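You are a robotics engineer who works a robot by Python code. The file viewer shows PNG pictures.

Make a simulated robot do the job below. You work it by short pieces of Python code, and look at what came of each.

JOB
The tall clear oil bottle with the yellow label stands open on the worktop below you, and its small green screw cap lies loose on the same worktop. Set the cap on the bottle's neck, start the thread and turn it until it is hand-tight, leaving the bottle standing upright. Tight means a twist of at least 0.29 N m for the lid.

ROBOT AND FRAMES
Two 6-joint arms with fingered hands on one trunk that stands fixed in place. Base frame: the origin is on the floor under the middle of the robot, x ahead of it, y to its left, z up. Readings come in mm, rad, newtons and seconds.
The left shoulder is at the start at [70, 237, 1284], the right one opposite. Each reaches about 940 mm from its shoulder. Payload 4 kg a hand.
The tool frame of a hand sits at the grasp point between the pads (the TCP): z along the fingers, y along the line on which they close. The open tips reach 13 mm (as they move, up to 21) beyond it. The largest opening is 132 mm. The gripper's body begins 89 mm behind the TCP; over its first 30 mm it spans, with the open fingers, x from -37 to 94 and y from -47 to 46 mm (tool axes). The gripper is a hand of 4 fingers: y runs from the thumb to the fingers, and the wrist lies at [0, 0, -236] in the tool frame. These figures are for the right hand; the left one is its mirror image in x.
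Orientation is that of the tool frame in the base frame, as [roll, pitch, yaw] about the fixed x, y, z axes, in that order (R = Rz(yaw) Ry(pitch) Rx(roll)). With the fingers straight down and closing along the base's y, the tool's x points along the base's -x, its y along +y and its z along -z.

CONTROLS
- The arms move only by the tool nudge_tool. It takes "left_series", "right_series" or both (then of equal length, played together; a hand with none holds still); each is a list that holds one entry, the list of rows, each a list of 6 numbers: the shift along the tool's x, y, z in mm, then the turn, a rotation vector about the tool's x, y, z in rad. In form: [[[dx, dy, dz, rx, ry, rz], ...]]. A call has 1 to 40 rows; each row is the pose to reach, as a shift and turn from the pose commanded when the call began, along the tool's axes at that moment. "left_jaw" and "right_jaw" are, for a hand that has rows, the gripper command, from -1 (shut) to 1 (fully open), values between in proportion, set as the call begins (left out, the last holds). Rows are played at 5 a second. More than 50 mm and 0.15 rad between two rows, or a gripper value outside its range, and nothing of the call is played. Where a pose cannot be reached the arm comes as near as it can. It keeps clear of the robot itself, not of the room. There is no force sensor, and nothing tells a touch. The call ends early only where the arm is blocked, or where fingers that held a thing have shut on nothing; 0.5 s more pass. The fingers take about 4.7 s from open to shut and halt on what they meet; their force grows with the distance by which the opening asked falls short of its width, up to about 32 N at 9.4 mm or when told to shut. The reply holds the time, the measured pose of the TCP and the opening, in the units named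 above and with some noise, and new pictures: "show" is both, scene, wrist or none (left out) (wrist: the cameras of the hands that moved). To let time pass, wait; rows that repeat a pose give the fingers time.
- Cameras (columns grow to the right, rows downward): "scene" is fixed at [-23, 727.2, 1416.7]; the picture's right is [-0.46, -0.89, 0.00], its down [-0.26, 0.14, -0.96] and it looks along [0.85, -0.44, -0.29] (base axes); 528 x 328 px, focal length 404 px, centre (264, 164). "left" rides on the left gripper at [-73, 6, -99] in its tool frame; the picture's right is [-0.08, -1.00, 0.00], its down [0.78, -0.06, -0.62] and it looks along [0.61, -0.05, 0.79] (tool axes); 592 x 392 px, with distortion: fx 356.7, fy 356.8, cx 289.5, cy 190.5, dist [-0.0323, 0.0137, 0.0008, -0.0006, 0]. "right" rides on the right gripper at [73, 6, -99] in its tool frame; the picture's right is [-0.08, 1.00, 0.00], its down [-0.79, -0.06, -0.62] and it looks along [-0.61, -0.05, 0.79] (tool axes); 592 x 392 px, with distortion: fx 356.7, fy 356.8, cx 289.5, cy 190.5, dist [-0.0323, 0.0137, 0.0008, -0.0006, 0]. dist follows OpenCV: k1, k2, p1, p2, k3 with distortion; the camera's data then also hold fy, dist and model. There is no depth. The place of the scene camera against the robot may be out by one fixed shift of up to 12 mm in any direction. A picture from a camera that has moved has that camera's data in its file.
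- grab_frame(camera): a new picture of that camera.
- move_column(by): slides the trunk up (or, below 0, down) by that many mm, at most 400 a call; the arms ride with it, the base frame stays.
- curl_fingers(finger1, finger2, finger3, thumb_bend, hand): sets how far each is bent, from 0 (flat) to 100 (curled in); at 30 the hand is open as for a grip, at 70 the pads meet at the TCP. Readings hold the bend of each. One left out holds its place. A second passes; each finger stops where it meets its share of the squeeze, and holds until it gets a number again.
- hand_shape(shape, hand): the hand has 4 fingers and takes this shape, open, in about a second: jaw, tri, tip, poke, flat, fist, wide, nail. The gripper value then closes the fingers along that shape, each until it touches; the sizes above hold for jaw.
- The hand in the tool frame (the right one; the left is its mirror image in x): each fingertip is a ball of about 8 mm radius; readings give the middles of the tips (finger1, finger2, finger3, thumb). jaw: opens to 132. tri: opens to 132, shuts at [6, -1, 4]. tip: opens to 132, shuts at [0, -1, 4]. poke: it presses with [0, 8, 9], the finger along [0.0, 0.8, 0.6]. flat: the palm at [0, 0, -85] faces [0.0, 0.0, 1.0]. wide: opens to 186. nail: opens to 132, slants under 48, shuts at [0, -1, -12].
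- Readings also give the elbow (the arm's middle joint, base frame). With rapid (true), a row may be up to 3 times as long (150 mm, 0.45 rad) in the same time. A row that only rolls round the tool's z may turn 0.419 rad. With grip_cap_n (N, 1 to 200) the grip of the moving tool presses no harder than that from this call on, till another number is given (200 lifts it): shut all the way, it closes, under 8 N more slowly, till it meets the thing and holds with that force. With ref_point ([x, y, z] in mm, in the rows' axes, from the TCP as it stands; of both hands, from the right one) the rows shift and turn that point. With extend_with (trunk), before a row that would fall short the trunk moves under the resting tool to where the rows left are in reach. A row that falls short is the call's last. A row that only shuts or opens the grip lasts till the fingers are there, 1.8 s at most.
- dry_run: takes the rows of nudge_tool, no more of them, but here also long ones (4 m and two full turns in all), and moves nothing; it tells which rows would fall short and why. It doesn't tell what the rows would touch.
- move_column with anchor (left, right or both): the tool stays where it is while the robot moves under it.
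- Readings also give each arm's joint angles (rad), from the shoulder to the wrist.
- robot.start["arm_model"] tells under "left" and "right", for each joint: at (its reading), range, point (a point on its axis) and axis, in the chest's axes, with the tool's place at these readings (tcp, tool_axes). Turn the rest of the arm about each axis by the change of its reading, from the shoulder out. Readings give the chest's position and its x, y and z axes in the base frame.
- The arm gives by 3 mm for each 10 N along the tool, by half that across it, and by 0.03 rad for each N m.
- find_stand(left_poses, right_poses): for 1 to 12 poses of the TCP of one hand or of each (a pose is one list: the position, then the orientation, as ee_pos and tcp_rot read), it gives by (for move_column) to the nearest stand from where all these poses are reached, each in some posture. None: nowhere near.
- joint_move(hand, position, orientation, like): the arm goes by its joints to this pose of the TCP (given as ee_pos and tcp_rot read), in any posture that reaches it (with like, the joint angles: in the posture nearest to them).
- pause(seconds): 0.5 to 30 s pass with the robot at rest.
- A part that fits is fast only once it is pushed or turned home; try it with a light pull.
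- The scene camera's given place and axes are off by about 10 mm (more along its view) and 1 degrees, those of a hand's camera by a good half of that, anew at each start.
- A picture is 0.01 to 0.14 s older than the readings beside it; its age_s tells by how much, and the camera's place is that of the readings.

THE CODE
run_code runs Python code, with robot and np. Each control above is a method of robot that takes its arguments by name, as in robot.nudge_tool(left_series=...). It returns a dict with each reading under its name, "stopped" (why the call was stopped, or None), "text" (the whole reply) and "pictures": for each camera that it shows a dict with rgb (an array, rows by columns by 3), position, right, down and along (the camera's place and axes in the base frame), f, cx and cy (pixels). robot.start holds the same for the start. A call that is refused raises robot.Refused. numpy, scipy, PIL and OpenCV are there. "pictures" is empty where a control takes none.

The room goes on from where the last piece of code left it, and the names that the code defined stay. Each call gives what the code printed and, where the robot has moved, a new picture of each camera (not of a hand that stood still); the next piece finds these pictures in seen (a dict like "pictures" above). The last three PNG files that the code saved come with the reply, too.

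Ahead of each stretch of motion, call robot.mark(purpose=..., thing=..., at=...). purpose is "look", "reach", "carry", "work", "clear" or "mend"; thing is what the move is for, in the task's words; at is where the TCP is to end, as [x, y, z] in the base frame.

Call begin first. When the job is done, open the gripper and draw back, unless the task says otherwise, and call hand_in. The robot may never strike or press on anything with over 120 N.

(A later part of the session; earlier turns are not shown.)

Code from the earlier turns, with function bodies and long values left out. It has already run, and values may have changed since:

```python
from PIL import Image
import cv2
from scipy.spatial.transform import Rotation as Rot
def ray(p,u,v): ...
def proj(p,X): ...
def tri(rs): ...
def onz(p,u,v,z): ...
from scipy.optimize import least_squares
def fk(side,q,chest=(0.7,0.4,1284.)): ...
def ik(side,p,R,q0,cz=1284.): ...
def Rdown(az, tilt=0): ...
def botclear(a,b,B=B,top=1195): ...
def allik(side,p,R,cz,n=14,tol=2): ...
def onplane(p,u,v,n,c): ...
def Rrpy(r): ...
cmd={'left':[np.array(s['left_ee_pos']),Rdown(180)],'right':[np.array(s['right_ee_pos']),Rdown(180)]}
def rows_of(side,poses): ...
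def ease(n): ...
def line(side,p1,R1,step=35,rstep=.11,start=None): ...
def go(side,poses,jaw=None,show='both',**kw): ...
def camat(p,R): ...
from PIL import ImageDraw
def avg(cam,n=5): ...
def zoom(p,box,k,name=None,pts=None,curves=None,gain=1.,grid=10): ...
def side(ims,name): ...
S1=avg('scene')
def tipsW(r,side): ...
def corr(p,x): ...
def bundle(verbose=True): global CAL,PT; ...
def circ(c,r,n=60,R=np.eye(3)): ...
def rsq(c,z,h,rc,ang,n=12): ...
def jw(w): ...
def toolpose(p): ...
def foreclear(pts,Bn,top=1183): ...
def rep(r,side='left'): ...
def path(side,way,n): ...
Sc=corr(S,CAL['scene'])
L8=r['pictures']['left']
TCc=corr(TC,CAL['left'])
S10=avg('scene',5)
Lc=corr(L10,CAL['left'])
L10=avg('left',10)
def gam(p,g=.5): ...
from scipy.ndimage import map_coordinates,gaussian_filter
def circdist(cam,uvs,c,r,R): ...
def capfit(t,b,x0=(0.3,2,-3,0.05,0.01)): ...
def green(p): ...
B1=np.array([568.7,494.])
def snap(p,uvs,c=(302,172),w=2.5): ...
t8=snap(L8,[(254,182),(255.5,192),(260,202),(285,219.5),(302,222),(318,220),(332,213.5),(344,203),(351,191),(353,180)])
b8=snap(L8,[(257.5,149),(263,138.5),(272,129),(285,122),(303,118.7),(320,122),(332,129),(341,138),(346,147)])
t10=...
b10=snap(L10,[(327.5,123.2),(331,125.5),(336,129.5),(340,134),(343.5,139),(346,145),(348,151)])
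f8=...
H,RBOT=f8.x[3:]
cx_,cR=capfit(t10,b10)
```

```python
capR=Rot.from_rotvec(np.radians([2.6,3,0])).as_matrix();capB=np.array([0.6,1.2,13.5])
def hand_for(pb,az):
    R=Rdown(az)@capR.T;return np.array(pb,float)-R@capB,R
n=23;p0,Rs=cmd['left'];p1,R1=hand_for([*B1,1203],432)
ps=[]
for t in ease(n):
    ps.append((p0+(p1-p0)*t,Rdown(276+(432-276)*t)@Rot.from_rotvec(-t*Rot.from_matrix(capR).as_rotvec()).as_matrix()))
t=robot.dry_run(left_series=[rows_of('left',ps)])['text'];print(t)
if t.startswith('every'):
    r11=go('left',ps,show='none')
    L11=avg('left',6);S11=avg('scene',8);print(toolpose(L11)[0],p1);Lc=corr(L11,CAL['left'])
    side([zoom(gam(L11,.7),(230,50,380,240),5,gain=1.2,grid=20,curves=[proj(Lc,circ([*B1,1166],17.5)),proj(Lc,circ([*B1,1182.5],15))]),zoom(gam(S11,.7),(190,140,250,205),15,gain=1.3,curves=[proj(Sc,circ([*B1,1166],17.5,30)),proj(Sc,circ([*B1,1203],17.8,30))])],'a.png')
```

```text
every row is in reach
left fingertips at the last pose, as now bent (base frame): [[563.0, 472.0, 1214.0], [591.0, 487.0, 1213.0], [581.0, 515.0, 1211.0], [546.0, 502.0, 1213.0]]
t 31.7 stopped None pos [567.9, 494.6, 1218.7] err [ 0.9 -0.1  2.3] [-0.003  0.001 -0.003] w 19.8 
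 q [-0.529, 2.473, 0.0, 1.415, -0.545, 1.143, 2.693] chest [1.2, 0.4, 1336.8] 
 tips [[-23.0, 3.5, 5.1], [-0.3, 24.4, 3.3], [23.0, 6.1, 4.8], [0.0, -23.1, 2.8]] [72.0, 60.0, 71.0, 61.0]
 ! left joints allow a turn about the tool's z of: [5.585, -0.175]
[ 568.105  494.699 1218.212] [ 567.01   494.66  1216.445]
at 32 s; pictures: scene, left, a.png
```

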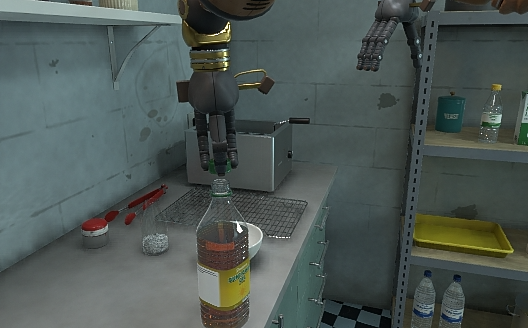

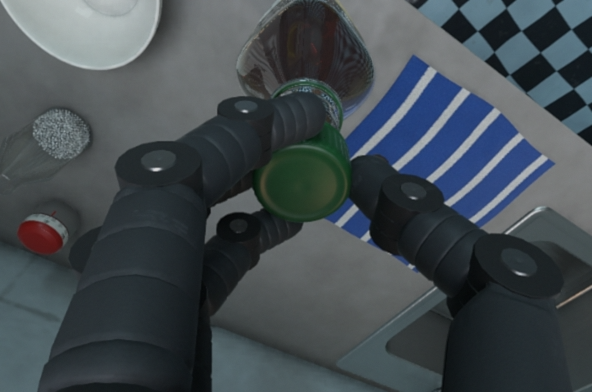

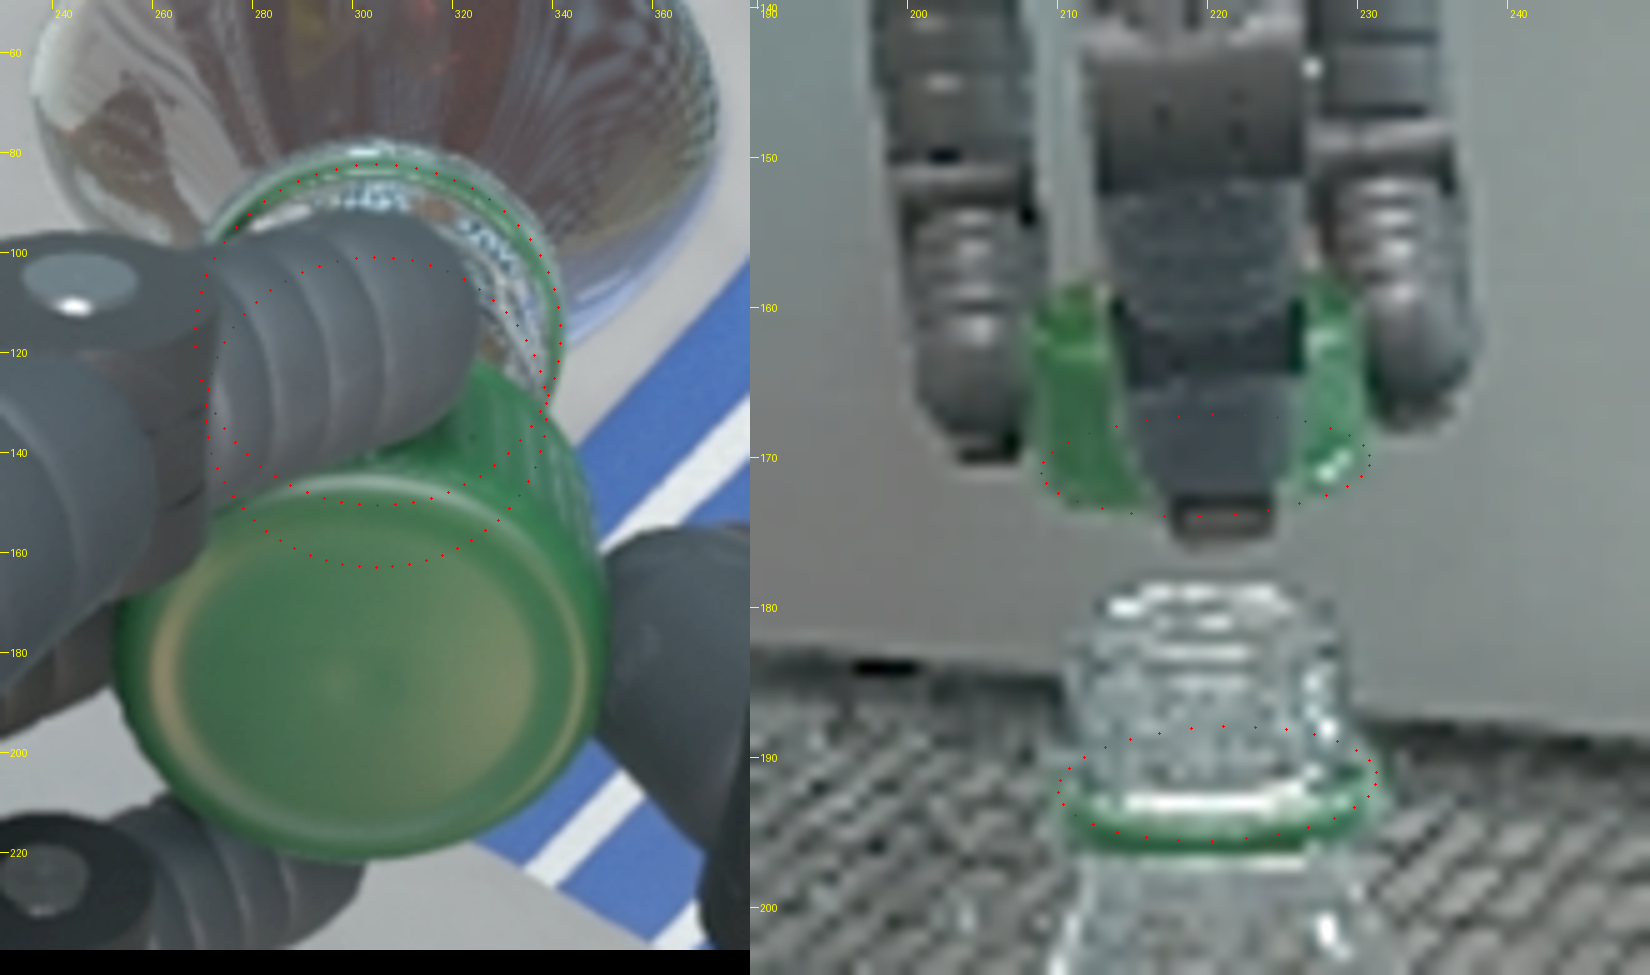

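```python
capR=Rot.from_rotvec(np.radians([2.6,2,0])).as_matrix()
BC=B1+[-1.0,-0.3]
def look(r,name='a.png',n=3):
    global LL,SS
    LL=avg('left',n);SS=avg('scene',n);tp=toolpose(LL);Lc=corr(LL,CAL['left'])
    print('cam pose err',tp[0]-cmd['left'][0],Rot.from_matrix(cmd['left'][1].T@tp[1]).as_rotvec().round(4)*1000,'mrad; fk err',fk('left',r['left_joint angles'],r['chest position'])[0]-cmd['left'][0])
    side([zoom(gam(LL,.7),(215,0,395,240),4,gain=1.2,grid=20,curves=[proj(Lc,circ([*B1,1166],17.5)),t10,b10,proj(Lc,rsq(B1,1093,37,20,22))]),zoom(gam(SS,.7),(195,150,250,212),12,gain=1.3,curves=[proj(Sc,circ([*B1,1166],17.5,30))]),zoom(SS,(185,200,265,328),6,gain=1.3,pts=[(217.5,273),(218.5,307)])],name)
r=go('left',line('left',*hand_for([*BC,1175],72),step=4),show='none');look(r)
```

```text
t 33.8 stopped None pos [566.5, 495.6, 1187.9] err [ 0.6  1.5 -0.5] [-0.006 -0.003  0.001] w 19.8 
 q [-0.553, 2.454, 0.0, 1.461, -0.588, 1.068, 2.719] chest [1.2, 0.3, 1336.8] 
 tips [[-23.0, 3.5, 5.1], [-0.3, 24.4, 3.3], [23.0, 6.1, 4.8], [0.0, -23.1, 2.8]] [72.0, 60.0, 71.0, 61.0]
 ! left joints allow a turn about the tool's z of: [5.585, -0.175]
cam pose err [0.608 1.238 0.559] [-7.5 -3.4  0.4] mrad; fk err [0.532 1.694 0.78 ]
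at 34 s; pictures: scene, left, a.png
```

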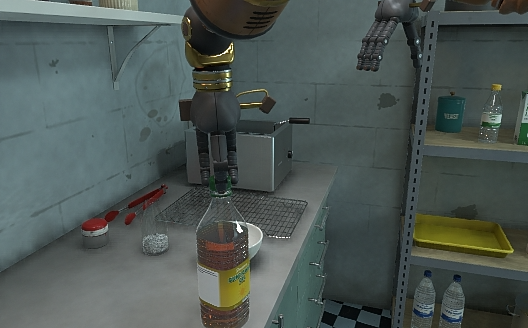

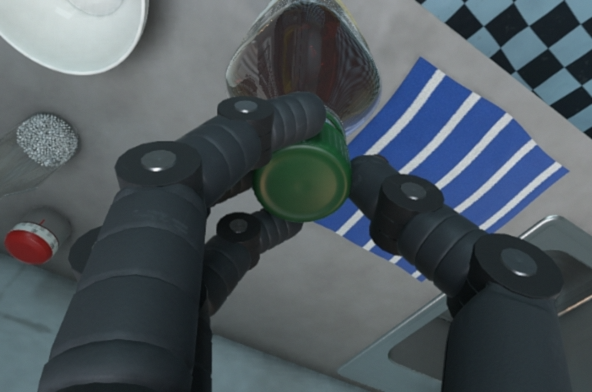

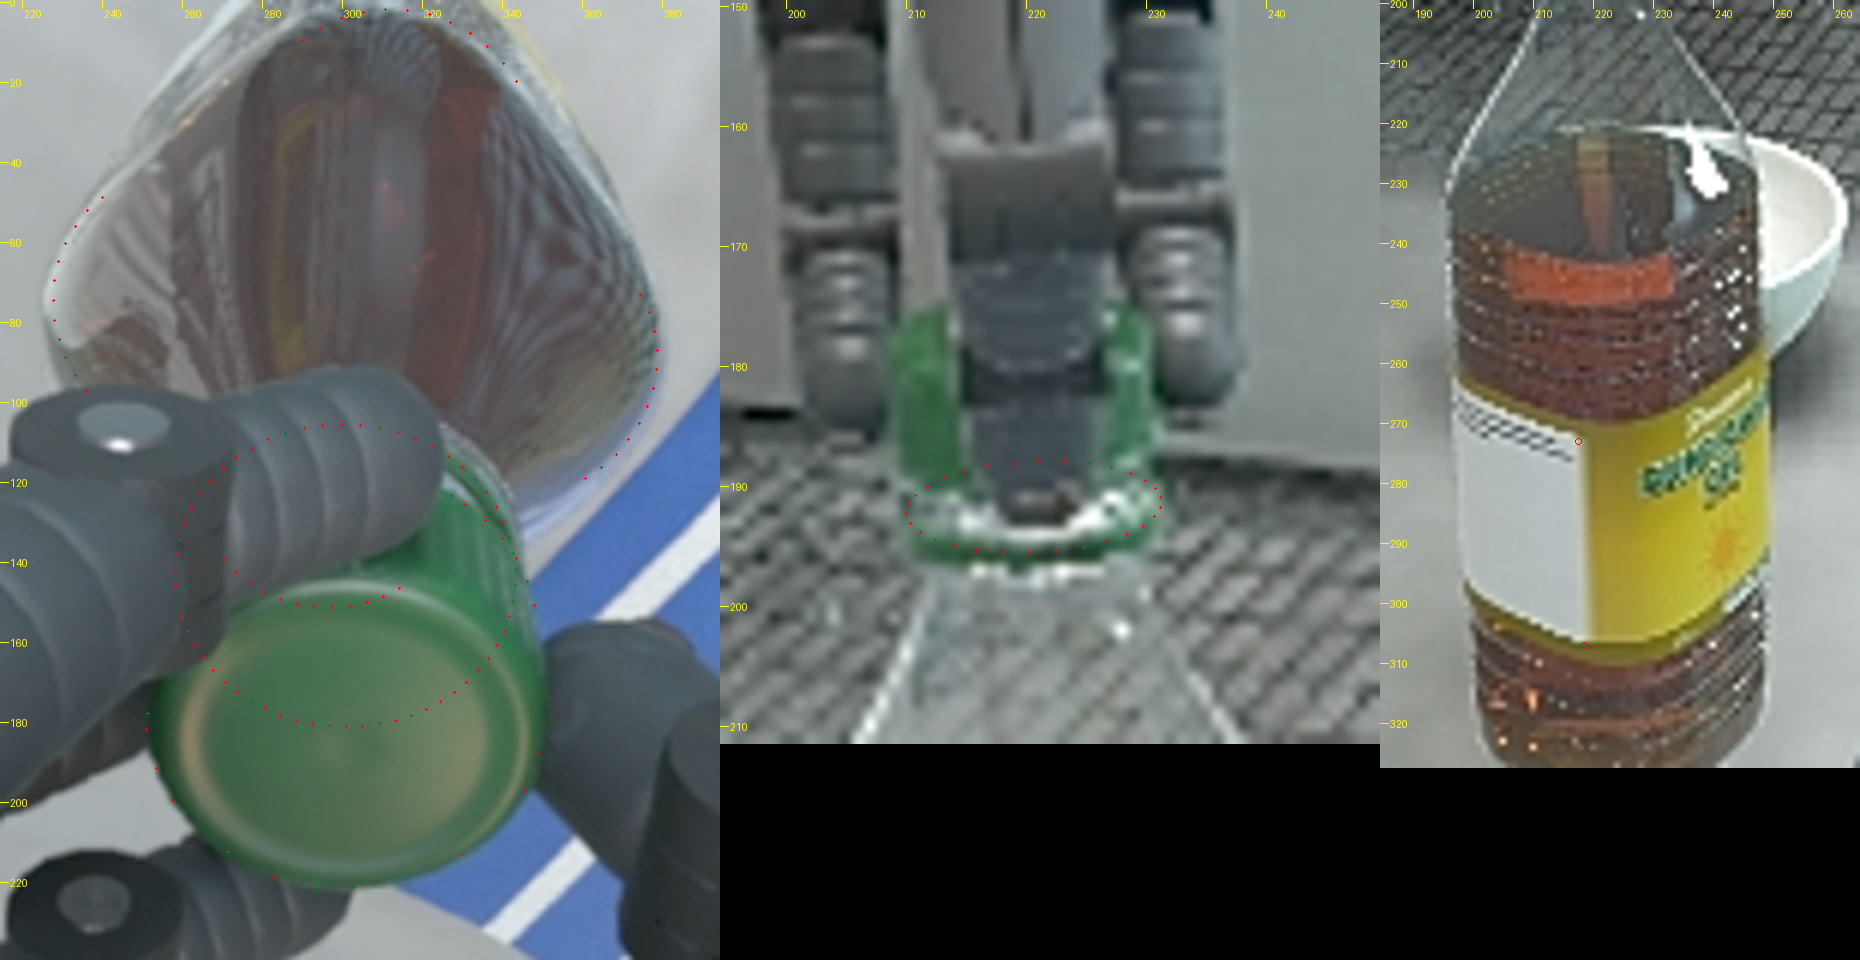

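```python
BC=B1+[-0.8,-1.1]
r=go('left',line('left',*hand_for([*BC,1169],72),step=2.1),show='none');look(r)
```

```text
t 34.9 stopped None pos [565.3, 493.2, 1185.6] err [-0.8 -0.1  3.2] [-0.006 -0.001  0.001] w 20.0 
 q [-0.564, 2.459, 0.0, 1.459, -0.583, 1.061, 2.721] chest [-0.4, 0.1, 1337.6] 
 tips [[-23.3, 3.8, 3.8], [-0.3, 24.4, 3.3], [23.1, 6.4, 3.8], [-0.6, -22.0, 2.2]] [72.0, 60.0, 71.0, 61.0]
 ! left joints allow a turn about the tool's z of: [5.585, -0.175]
cam pose err [0.669 0.469 3.386] [-5.8 -0.2  2.3] mrad; fk err [0.059 1.361 3.851]
at 35 s; pictures: scene, a.png
```

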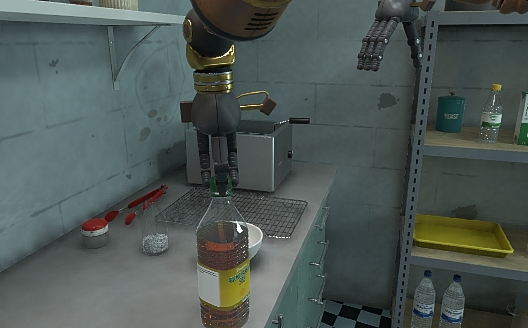

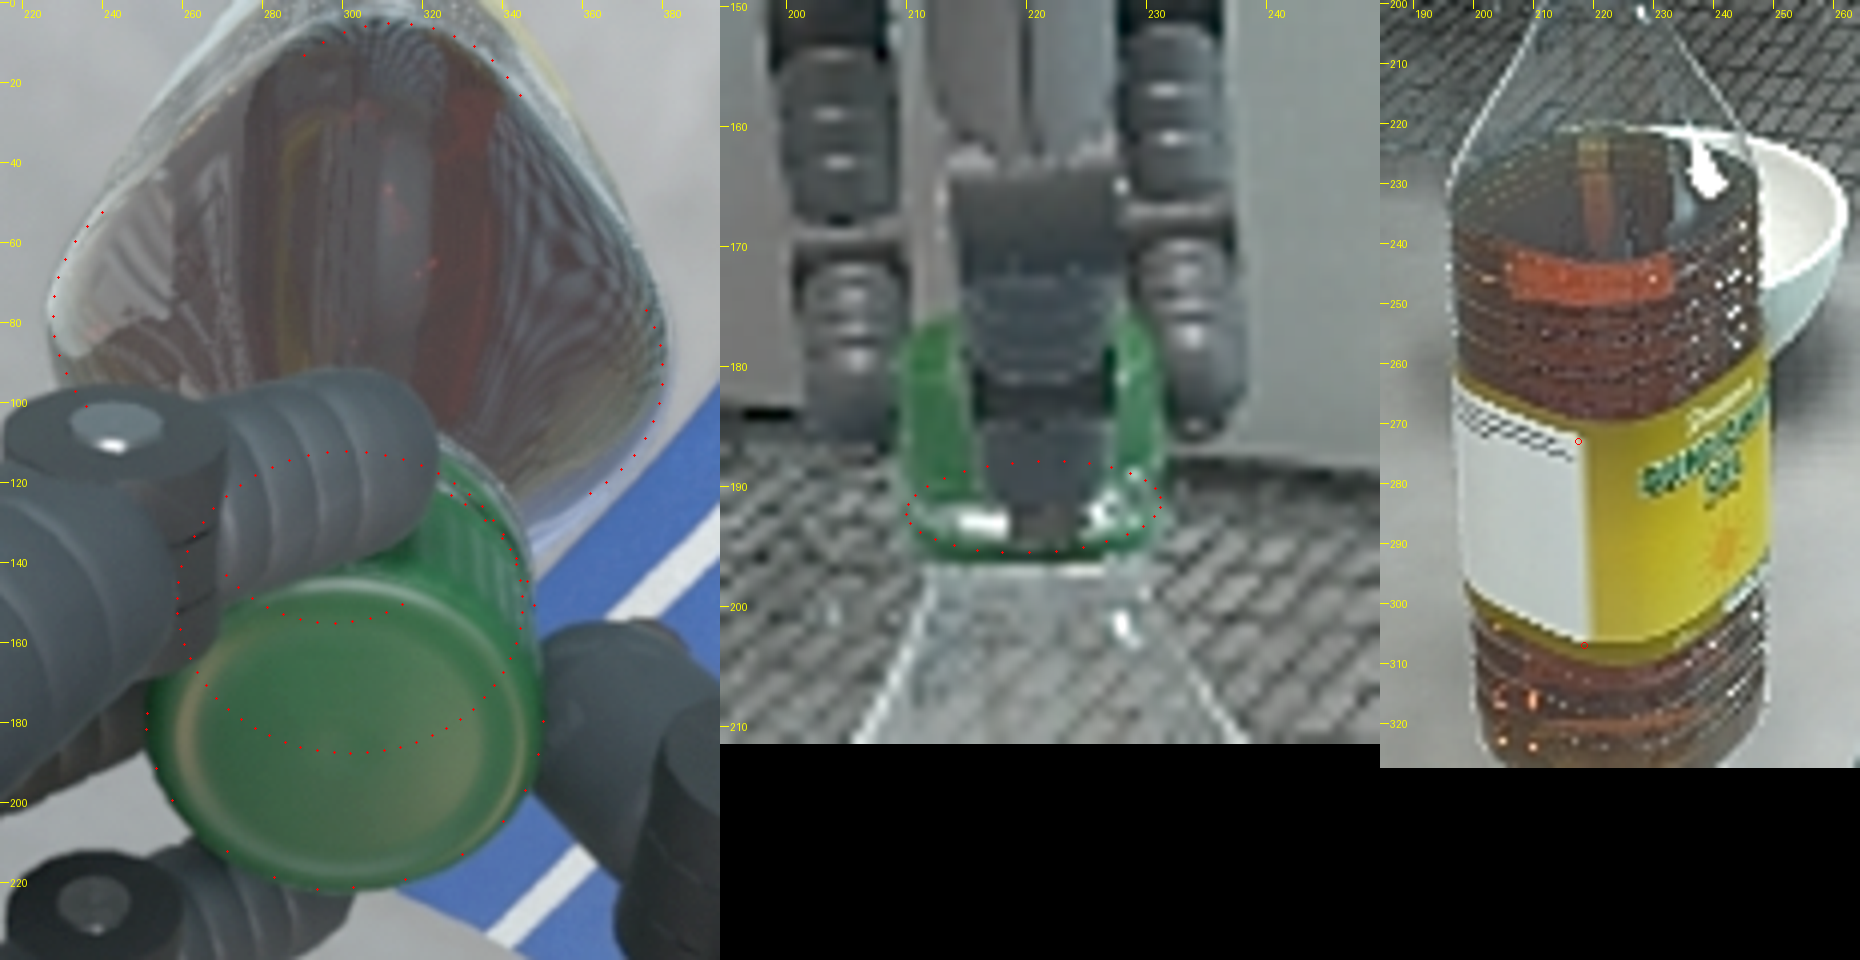

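```python
capB=np.array([0.6,1.7,13.5]);pb=cmd['left'][0]+cmd['left'][1]@capB;print(pb)
st={'az':72.,'pb':pb.copy()}
def turn(d,dz,step=8,dxy=(0,0),**kw):
    n=int(np.ceil(abs(d)/step));D=np.array([*dxy,-dz])
    ps=[hand_for(st['pb']+D*t,st['az']-d*t) for t in np.arange(1,n+1)/n]
    t=robot.dry_run(left_series=[rows_of('left',ps)])['text']
    if not t.startswith('every'):print(t);return None
    st['az']-=d;st['pb']=st['pb']+D
    return go('left',ps,show='none',**kw)
for az in range(72,-250,-40):
    q,e,_=ik('left',*hand_for(pb,az),[-.56,2.46,0,1.46,-.58,1.06,2.72+np.radians(az-72)],1337);print(az,q,round(e,1))
robot.mark(purpose='work',thing='green screw cap: start the thread and turn it clockwise',at=[568,493,1181])
r=turn(120,1.2);look(r)
```

```text
[ 568.375  492.746 1169.023]
72 [-0.569  2.462  0.     1.464 -0.584  1.058  2.725] 0.0
32 [-0.604  2.482  0.     1.415 -0.541  1.105  1.993] 0.0
-8 [-0.635  2.511  0.     1.38  -0.526  1.139  1.288] 0.0
-48 [-0.647  2.537  0.     1.378 -0.541  1.144  0.611] 0.0
-88 [-0.636  2.549  0.     1.408 -0.579  1.116 -0.049] 0.0
-128 [-0.607  2.543  0.     1.457 -0.624  1.07  -0.706] 0.0
-168 [-0.574  2.518  0.     1.501 -0.658  1.028 -1.378] 0.0
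-208 [-0.55   2.486  0.     1.52  -0.663  1.008 -2.082] 0.0
-248 [-0.548  2.463  0.     1.506 -0.634  1.02  -2.815] 0.0
t 38.3 stopped None pos [569.3, 494.3, 1184.3] err [-0.7 -0.1  3.1] [ 0.005  0.006 -0.003] w 20.0 
 q [-0.642, 2.531, 0.0, 1.377, -0.543, 1.143, 0.613] chest [0.6, -0.1, 1337.0] 
 tips [[-23.3, 3.8, 3.8], [-0.3, 24.4, 3.3], [23.1, 6.4, 3.8], [-0.6, -22.0, 2.2]] [72.0, 60.0, 71.0, 61.0]
 ! left joints allow a turn about the tool's z of: [3.491, -2.269]
cam pose err [-0.08   0.3    3.165] [ 3.3  6.8 -4.5] mrad; fk err [0.107 1.14  2.866]
at 38 s; pictures: scene, left, a.png
```

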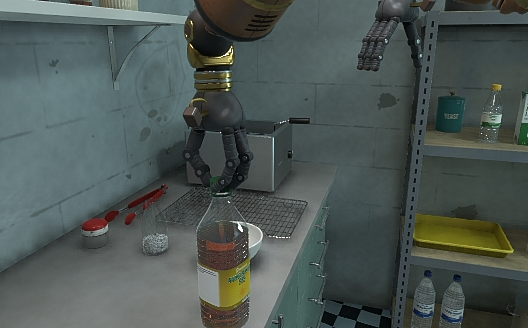

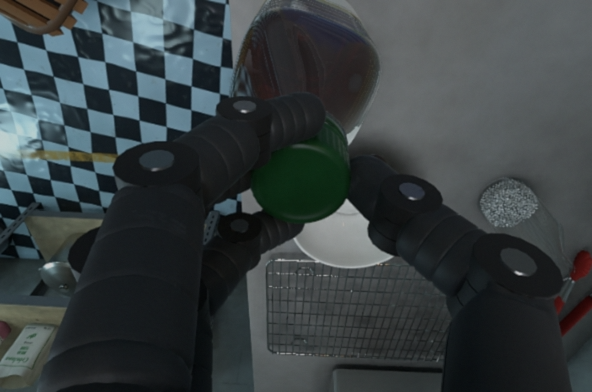

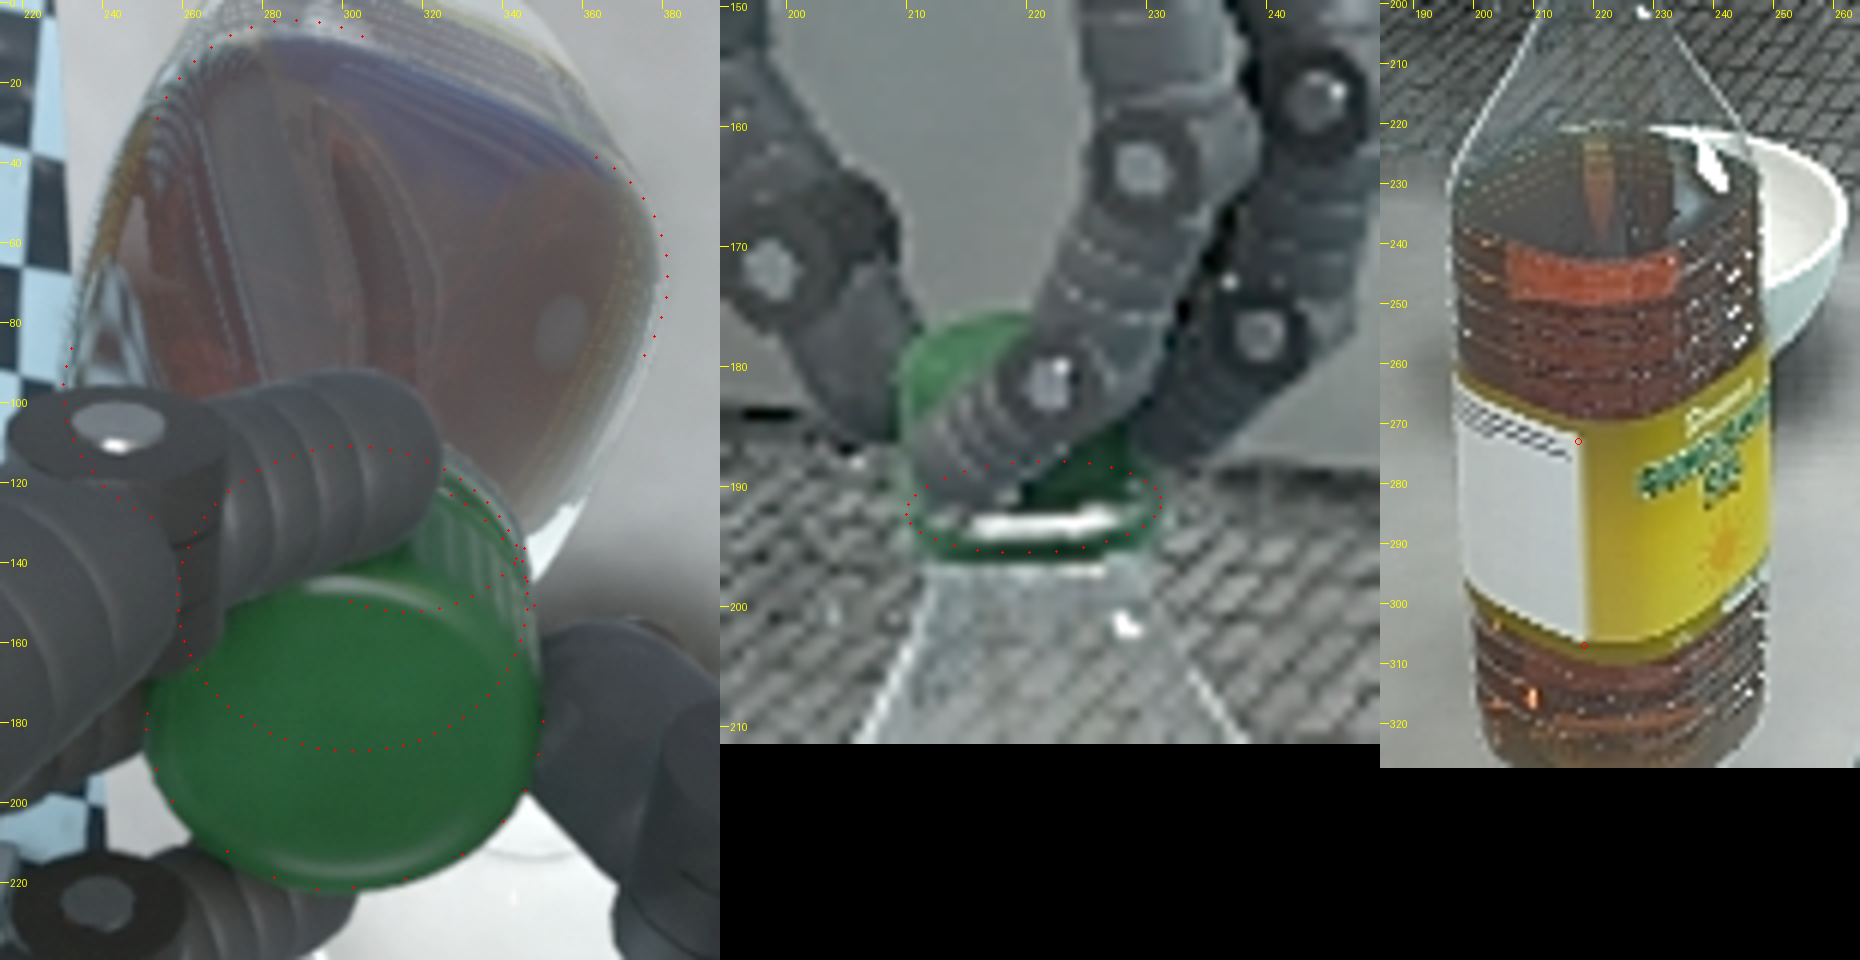

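```python
HIST=[(st['az'],LL,SS)]
r=turn(120,3.0);look(r);HIST.append((st['az'],LL,SS))
```

```text
t 41.8 stopped None pos [570.7, 490.1, 1182.5] err [ 1.7 -0.4  4.3] [ 0.003 -0.003 -0.005] w 20.3 
 q [-0.576, 2.519, 0.0, 1.497, -0.654, 1.025, -1.375] chest [0.1, -0.1, 1337.0] 
 tips [[-23.3, 3.8, 3.8], [-0.3, 24.4, 3.3], [23.1, 6.4, 3.8], [0.5, -21.8, 1.7]] [72.0, 60.0, 71.0, 61.0]
 ! left joints allow a turn about the tool's z of: [1.571, -4.363]
cam pose err [ 0.855 -1.508  5.192] [ 1.5 -2.8 -5.1] mrad; fk err [ 1.06  -0.319  4.555]
at 42 s; pictures: scene, left, a.png
```

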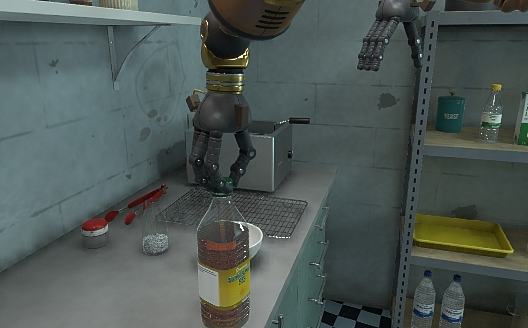

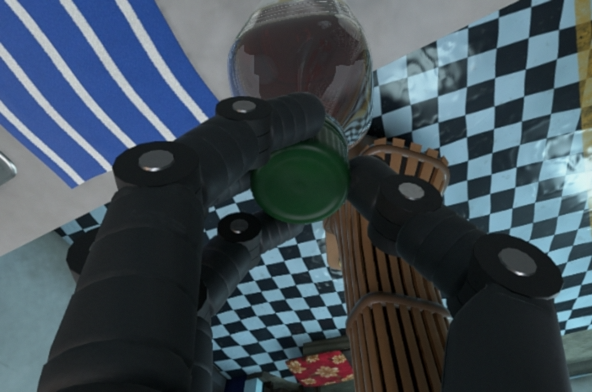

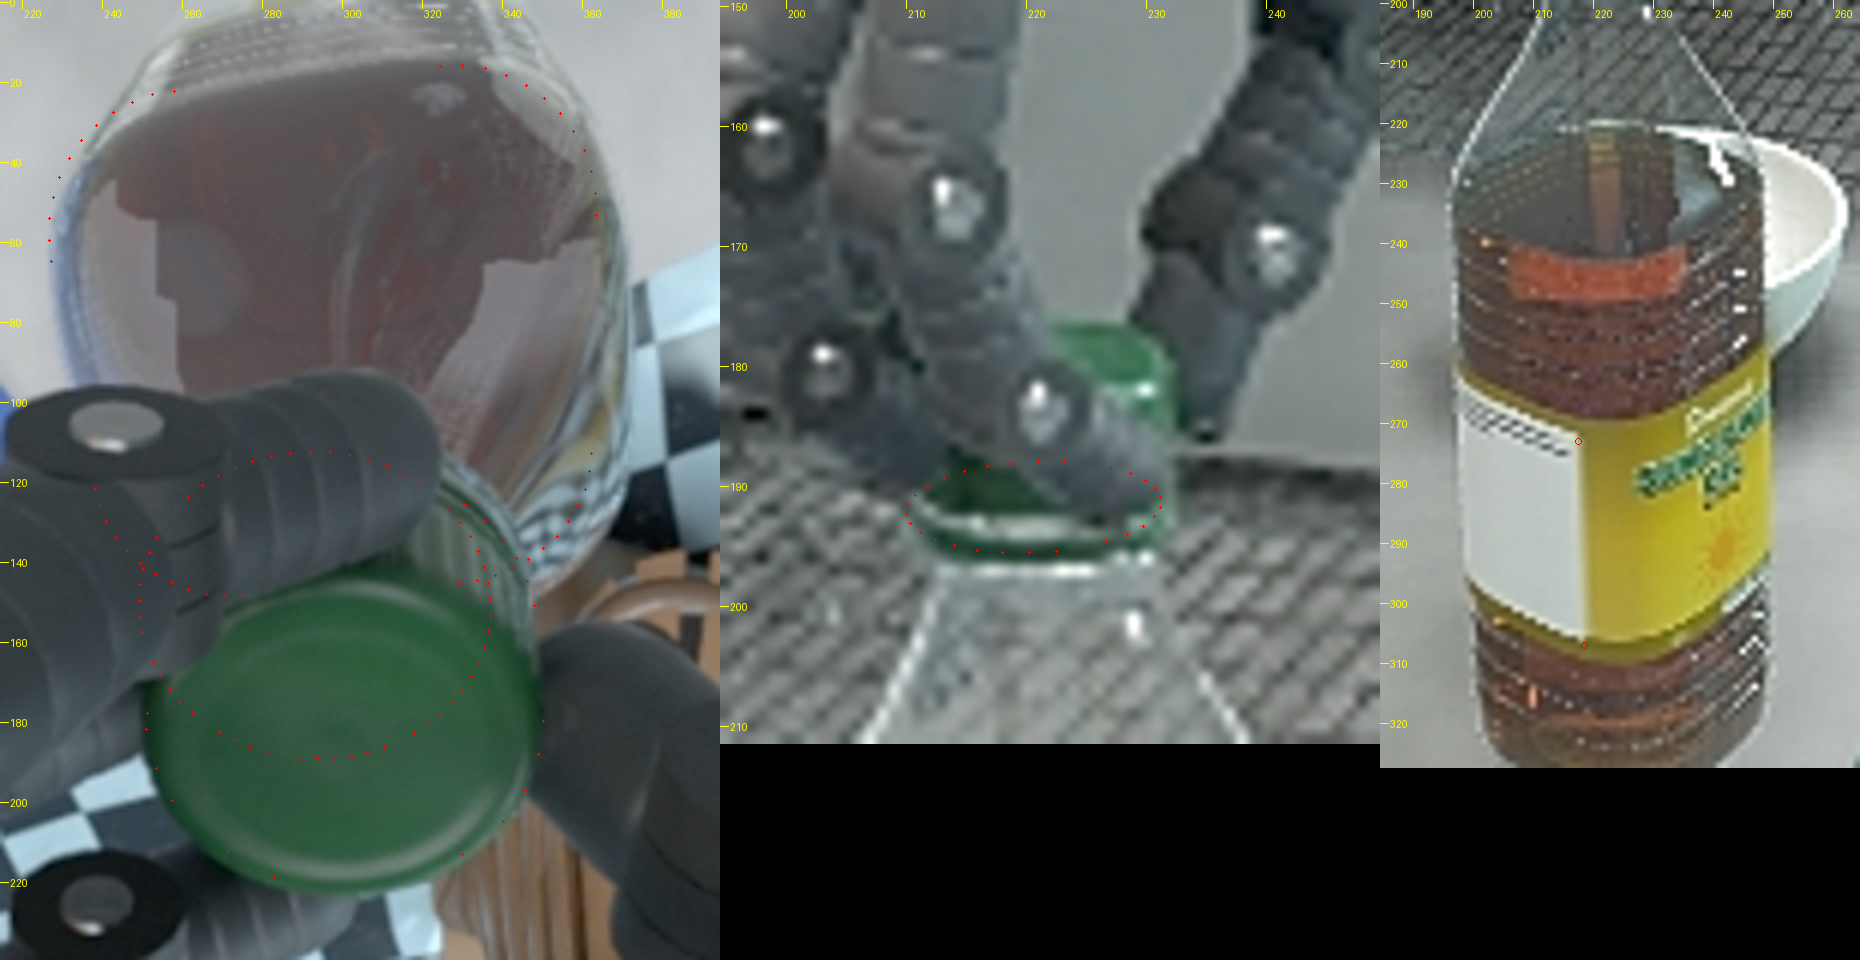

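```python
r=turn(48,1.3,step=6,dxy=(-0.5,1.9));look(r);HIST.append((st['az'],LL,SS))
```

```text
t 43.8 stopped None pos [567.1, 492.5, 1182.1] err [ 0.5 -0.2  5.2] [-0.    -0.002 -0.007] w 20.6 
 q [-0.55, 2.475, 0.0, 1.513, -0.661, 1.009, -2.224] chest [-0.7, -1.2, 1338.0] 
 tips [[-23.3, 3.8, 3.8], [-0.3, 24.4, 3.3], [22.6, 4.3, 4.6], [0.5, -21.8, 1.7]] [72.0, 60.0, 71.0, 61.0]
 ! left joints allow a turn about the tool's z of: [0.698, -5.236]
cam pose err [ 0.247 -0.123  4.292] [-0.4 -1.2 -7.5] mrad; fk err [-0.146 -0.681  6.243]
at 44 s; pictures: scene, left, a.png
```

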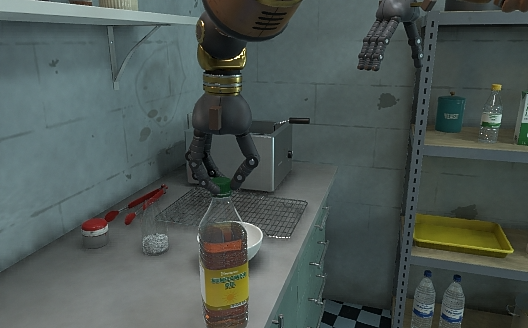

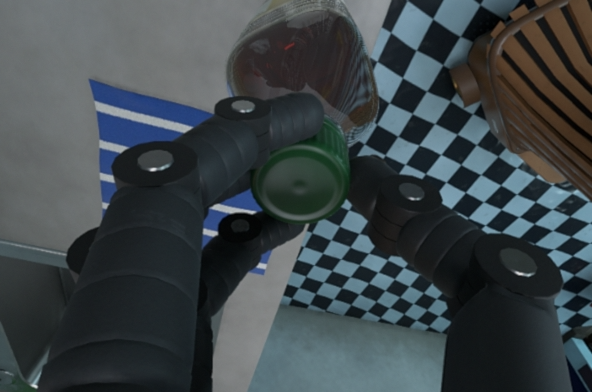

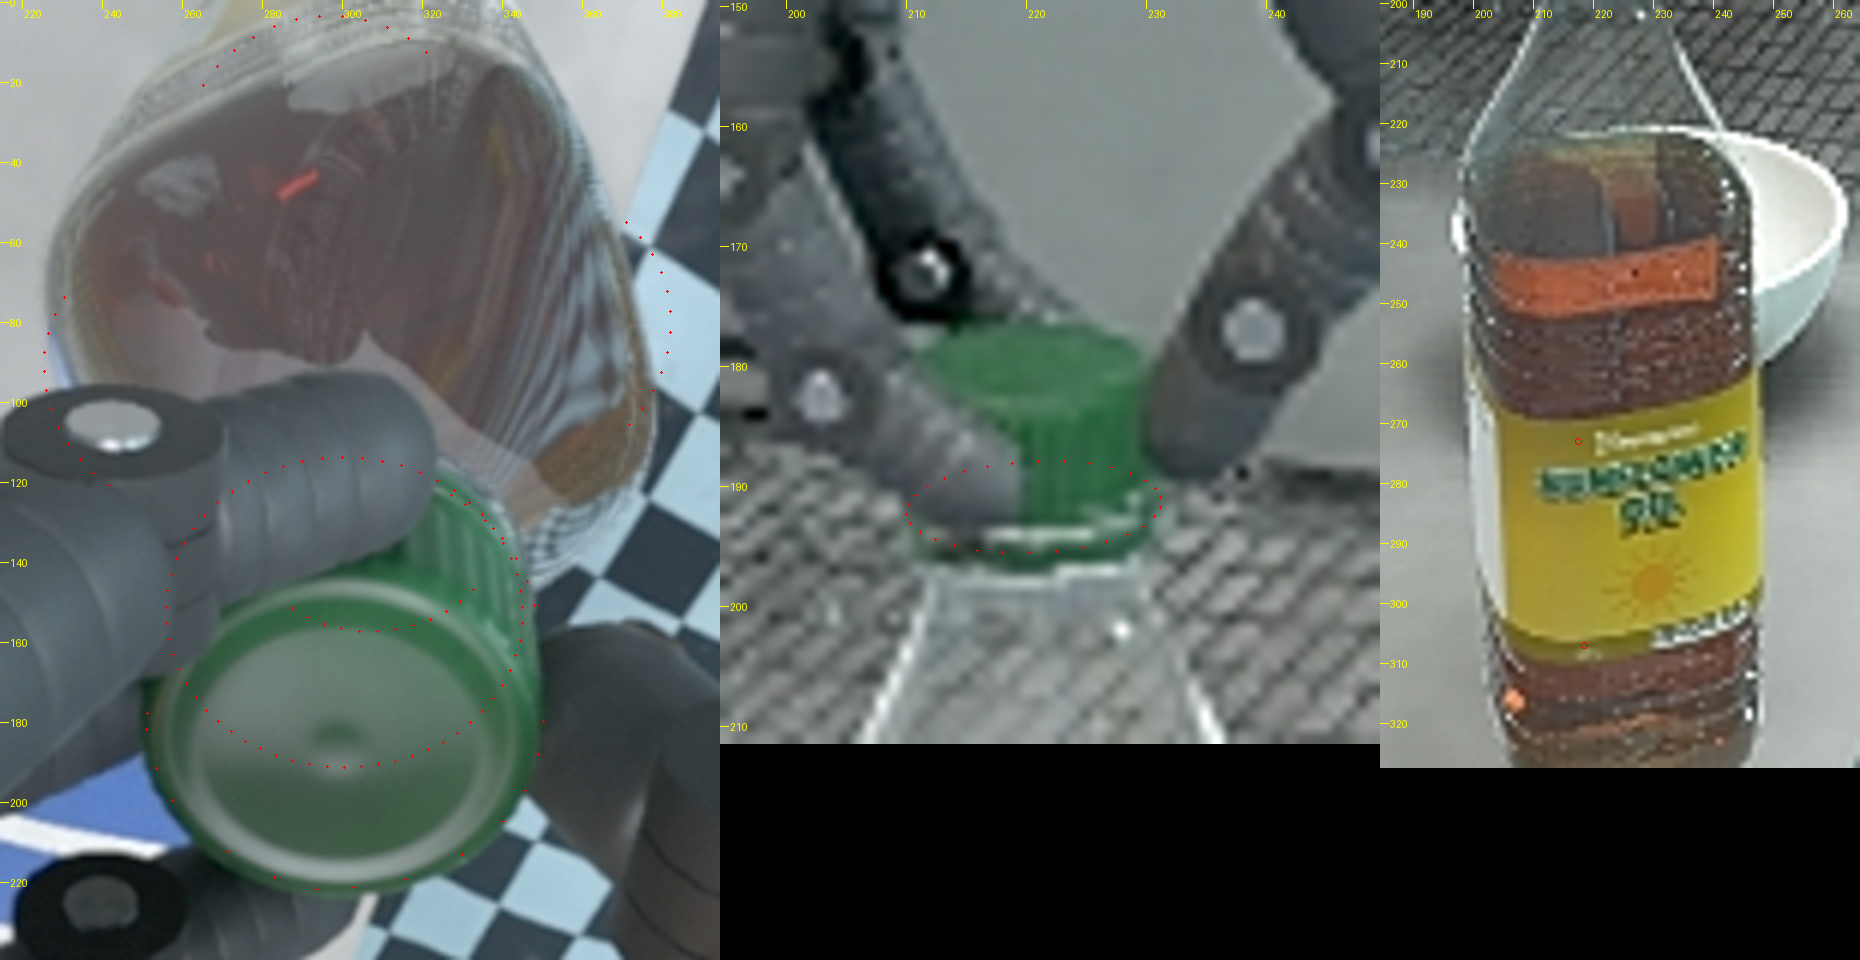

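```python
SS=avg('scene',10);LL=avg('left',8);HIST[-1]=(st['az'],LL,SS)
def ovl(p,c,ang):return zoom(p,(188,170,258,328),6,gain=1.4,curves=[proj(Sc,rsq(c,z,37.5,20,ang,6)) for z in (1093,1043,968,914)]+[proj(Sc,circ([*c,1166],17.5,30))])
side([ovl(S10,B1,22),ovl(HIST[1][2],B1,22),ovl(SS,B1,-8)],'a.png')
def unwarp(p,z,c,k=5,h=55):
    g=np.arange(-h,h,1/k);X,Y=np.meshgrid(g,-g);uv=proj(corr(p,CAL['left']),np.c_[X.ravel()+c[0],Y.ravel()+c[1],np.full(X.size,z)]).reshape(*X.shape,2).astype(np.float32)
    im=Image.fromarray(cv2.remap(gam(p,.7)['rgb'],uv[...,0],uv[...,1],cv2.INTER_CUBIC));return im
ims=[]
for (az,L_,S_),ang in zip(HIST,(22,22,-8)):
    im=unwarp(L_,1093,B1);d=ImageDraw.Draw(im)
    for x,y,_ in rsq([0,0],0,37.5,20,ang):d.ellipse([275+5*x-1,275-5*y-1,275+5*x+1,275-5*y+1],fill='red')
    ims.append(im)
side(ims,'b.png')
side([zoom(gam(h[1],.6),(295,105,360,185),9,gain=1.3) for h in HIST],'c.png')
```

```text
at 44 s; pictures: a.png, b.png, c.png
```

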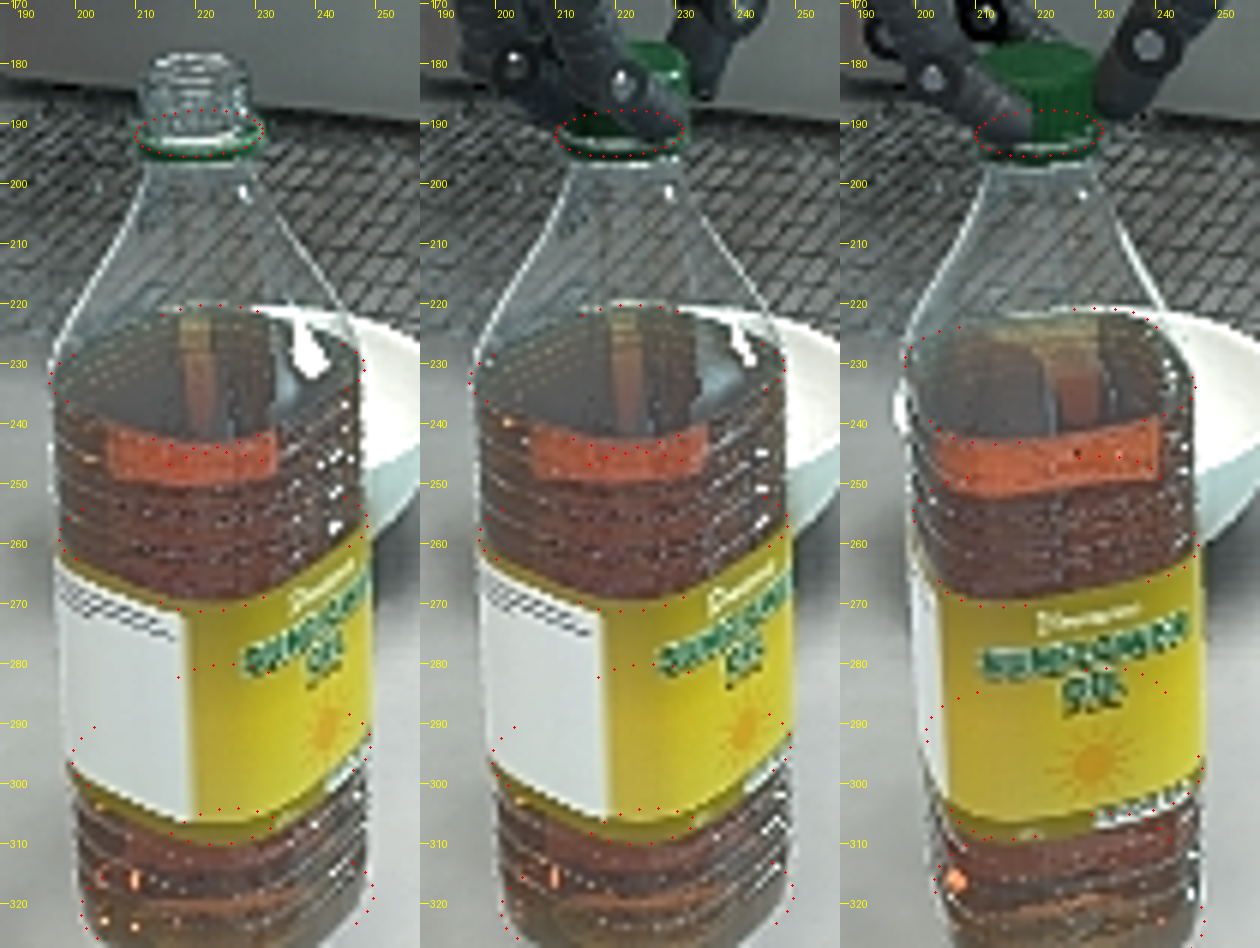

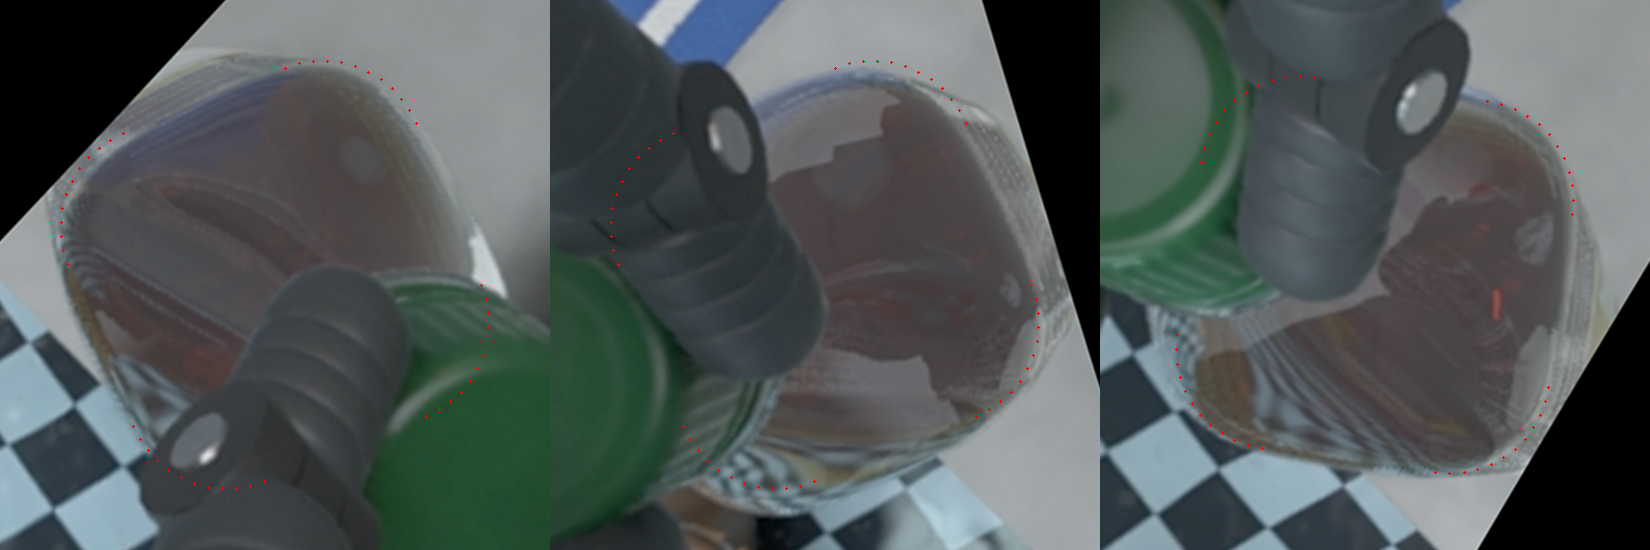

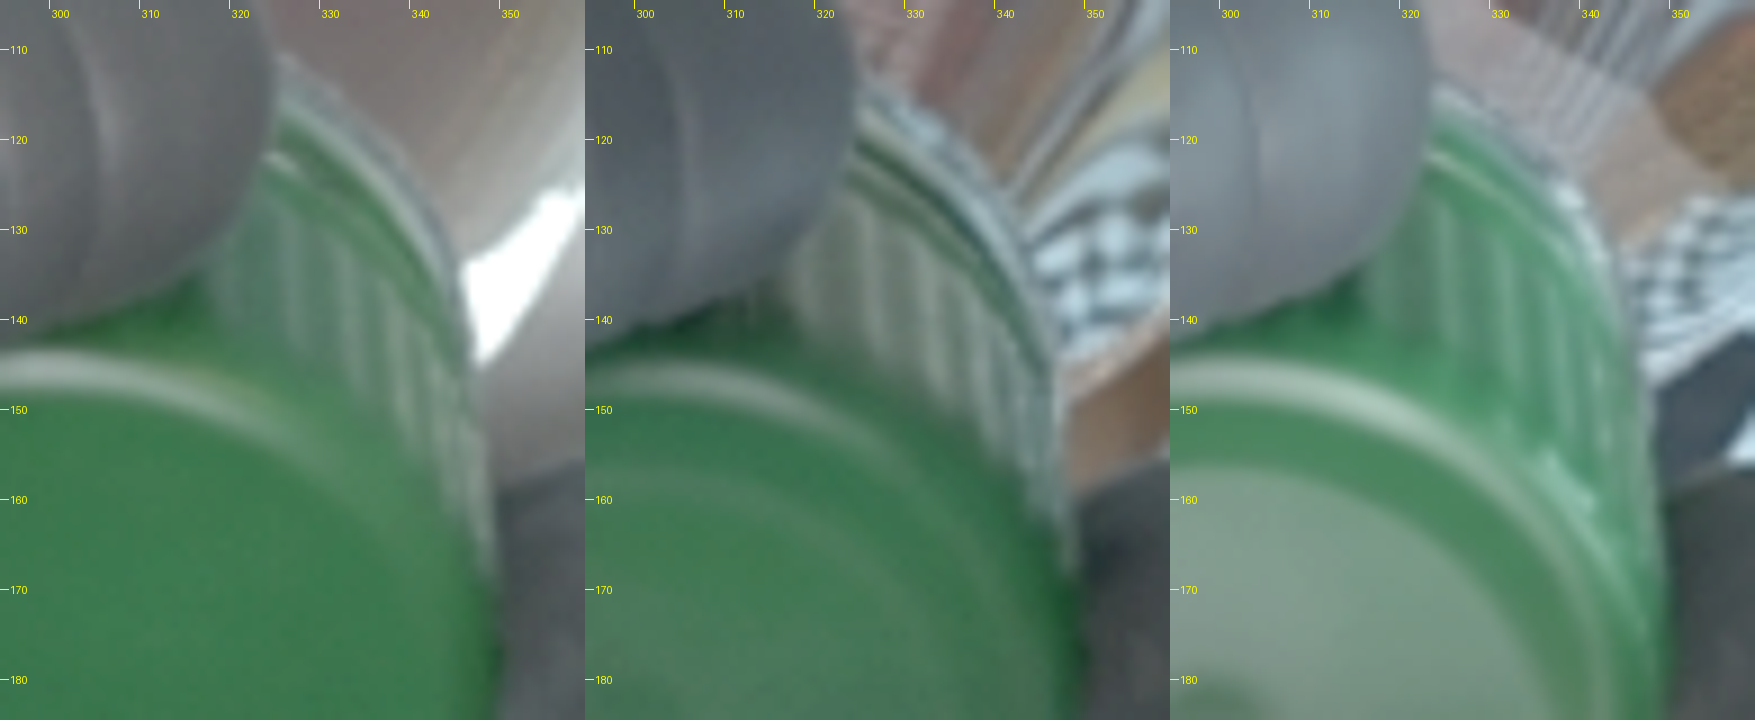

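```python
def press(dz,dxy=(0,0),n=3,**kw):
    D=np.array([*dxy,-dz]);ps=[hand_for(st['pb']+D*t,st['az']) for t in np.arange(1,n+1)/n];st['pb']=st['pb']+D
    return go('left',ps,show='none',**kw)
robot.mark(purpose='work',thing='green screw cap: press the bottle down on the worktop and tighten',at=[568,492,1180])
r=press(6,(1.5,-1.2));look(r,n=6);HIST.append((st['az'],LL,SS))
side([zoom(gam(h[1],.6),(240,85,375,230),6,gain=1.3) for h in HIST[-2:]],'c.png')
```

```text
t 44.6 stopped None pos [567.2, 493.3, 1181.7] err [-0.9  1.8 10.8] [-0.007 -0.002 -0.002] w 20.4 
 q [-0.555, 2.478, 0.0, 1.513, -0.663, 1.0, -2.225] chest [-1.5, -1.3, 1337.3] 
 tips [[-23.3, 3.8, 3.8], [-0.3, 24.4, 3.3], [23.1, 7.1, 5.0], [0.2, -20.5, 2.0]] [72.0, 60.0, 71.0, 61.0]
 ! left joints allow a turn about the tool's z of: [0.698, -5.236]
cam pose err [-1.613 -0.886  9.426] [-6.9 -3.7 -3.4] mrad; fk err [-0.713  0.499  9.84 ]
at 45 s; pictures: scene, a.png, c.png
```

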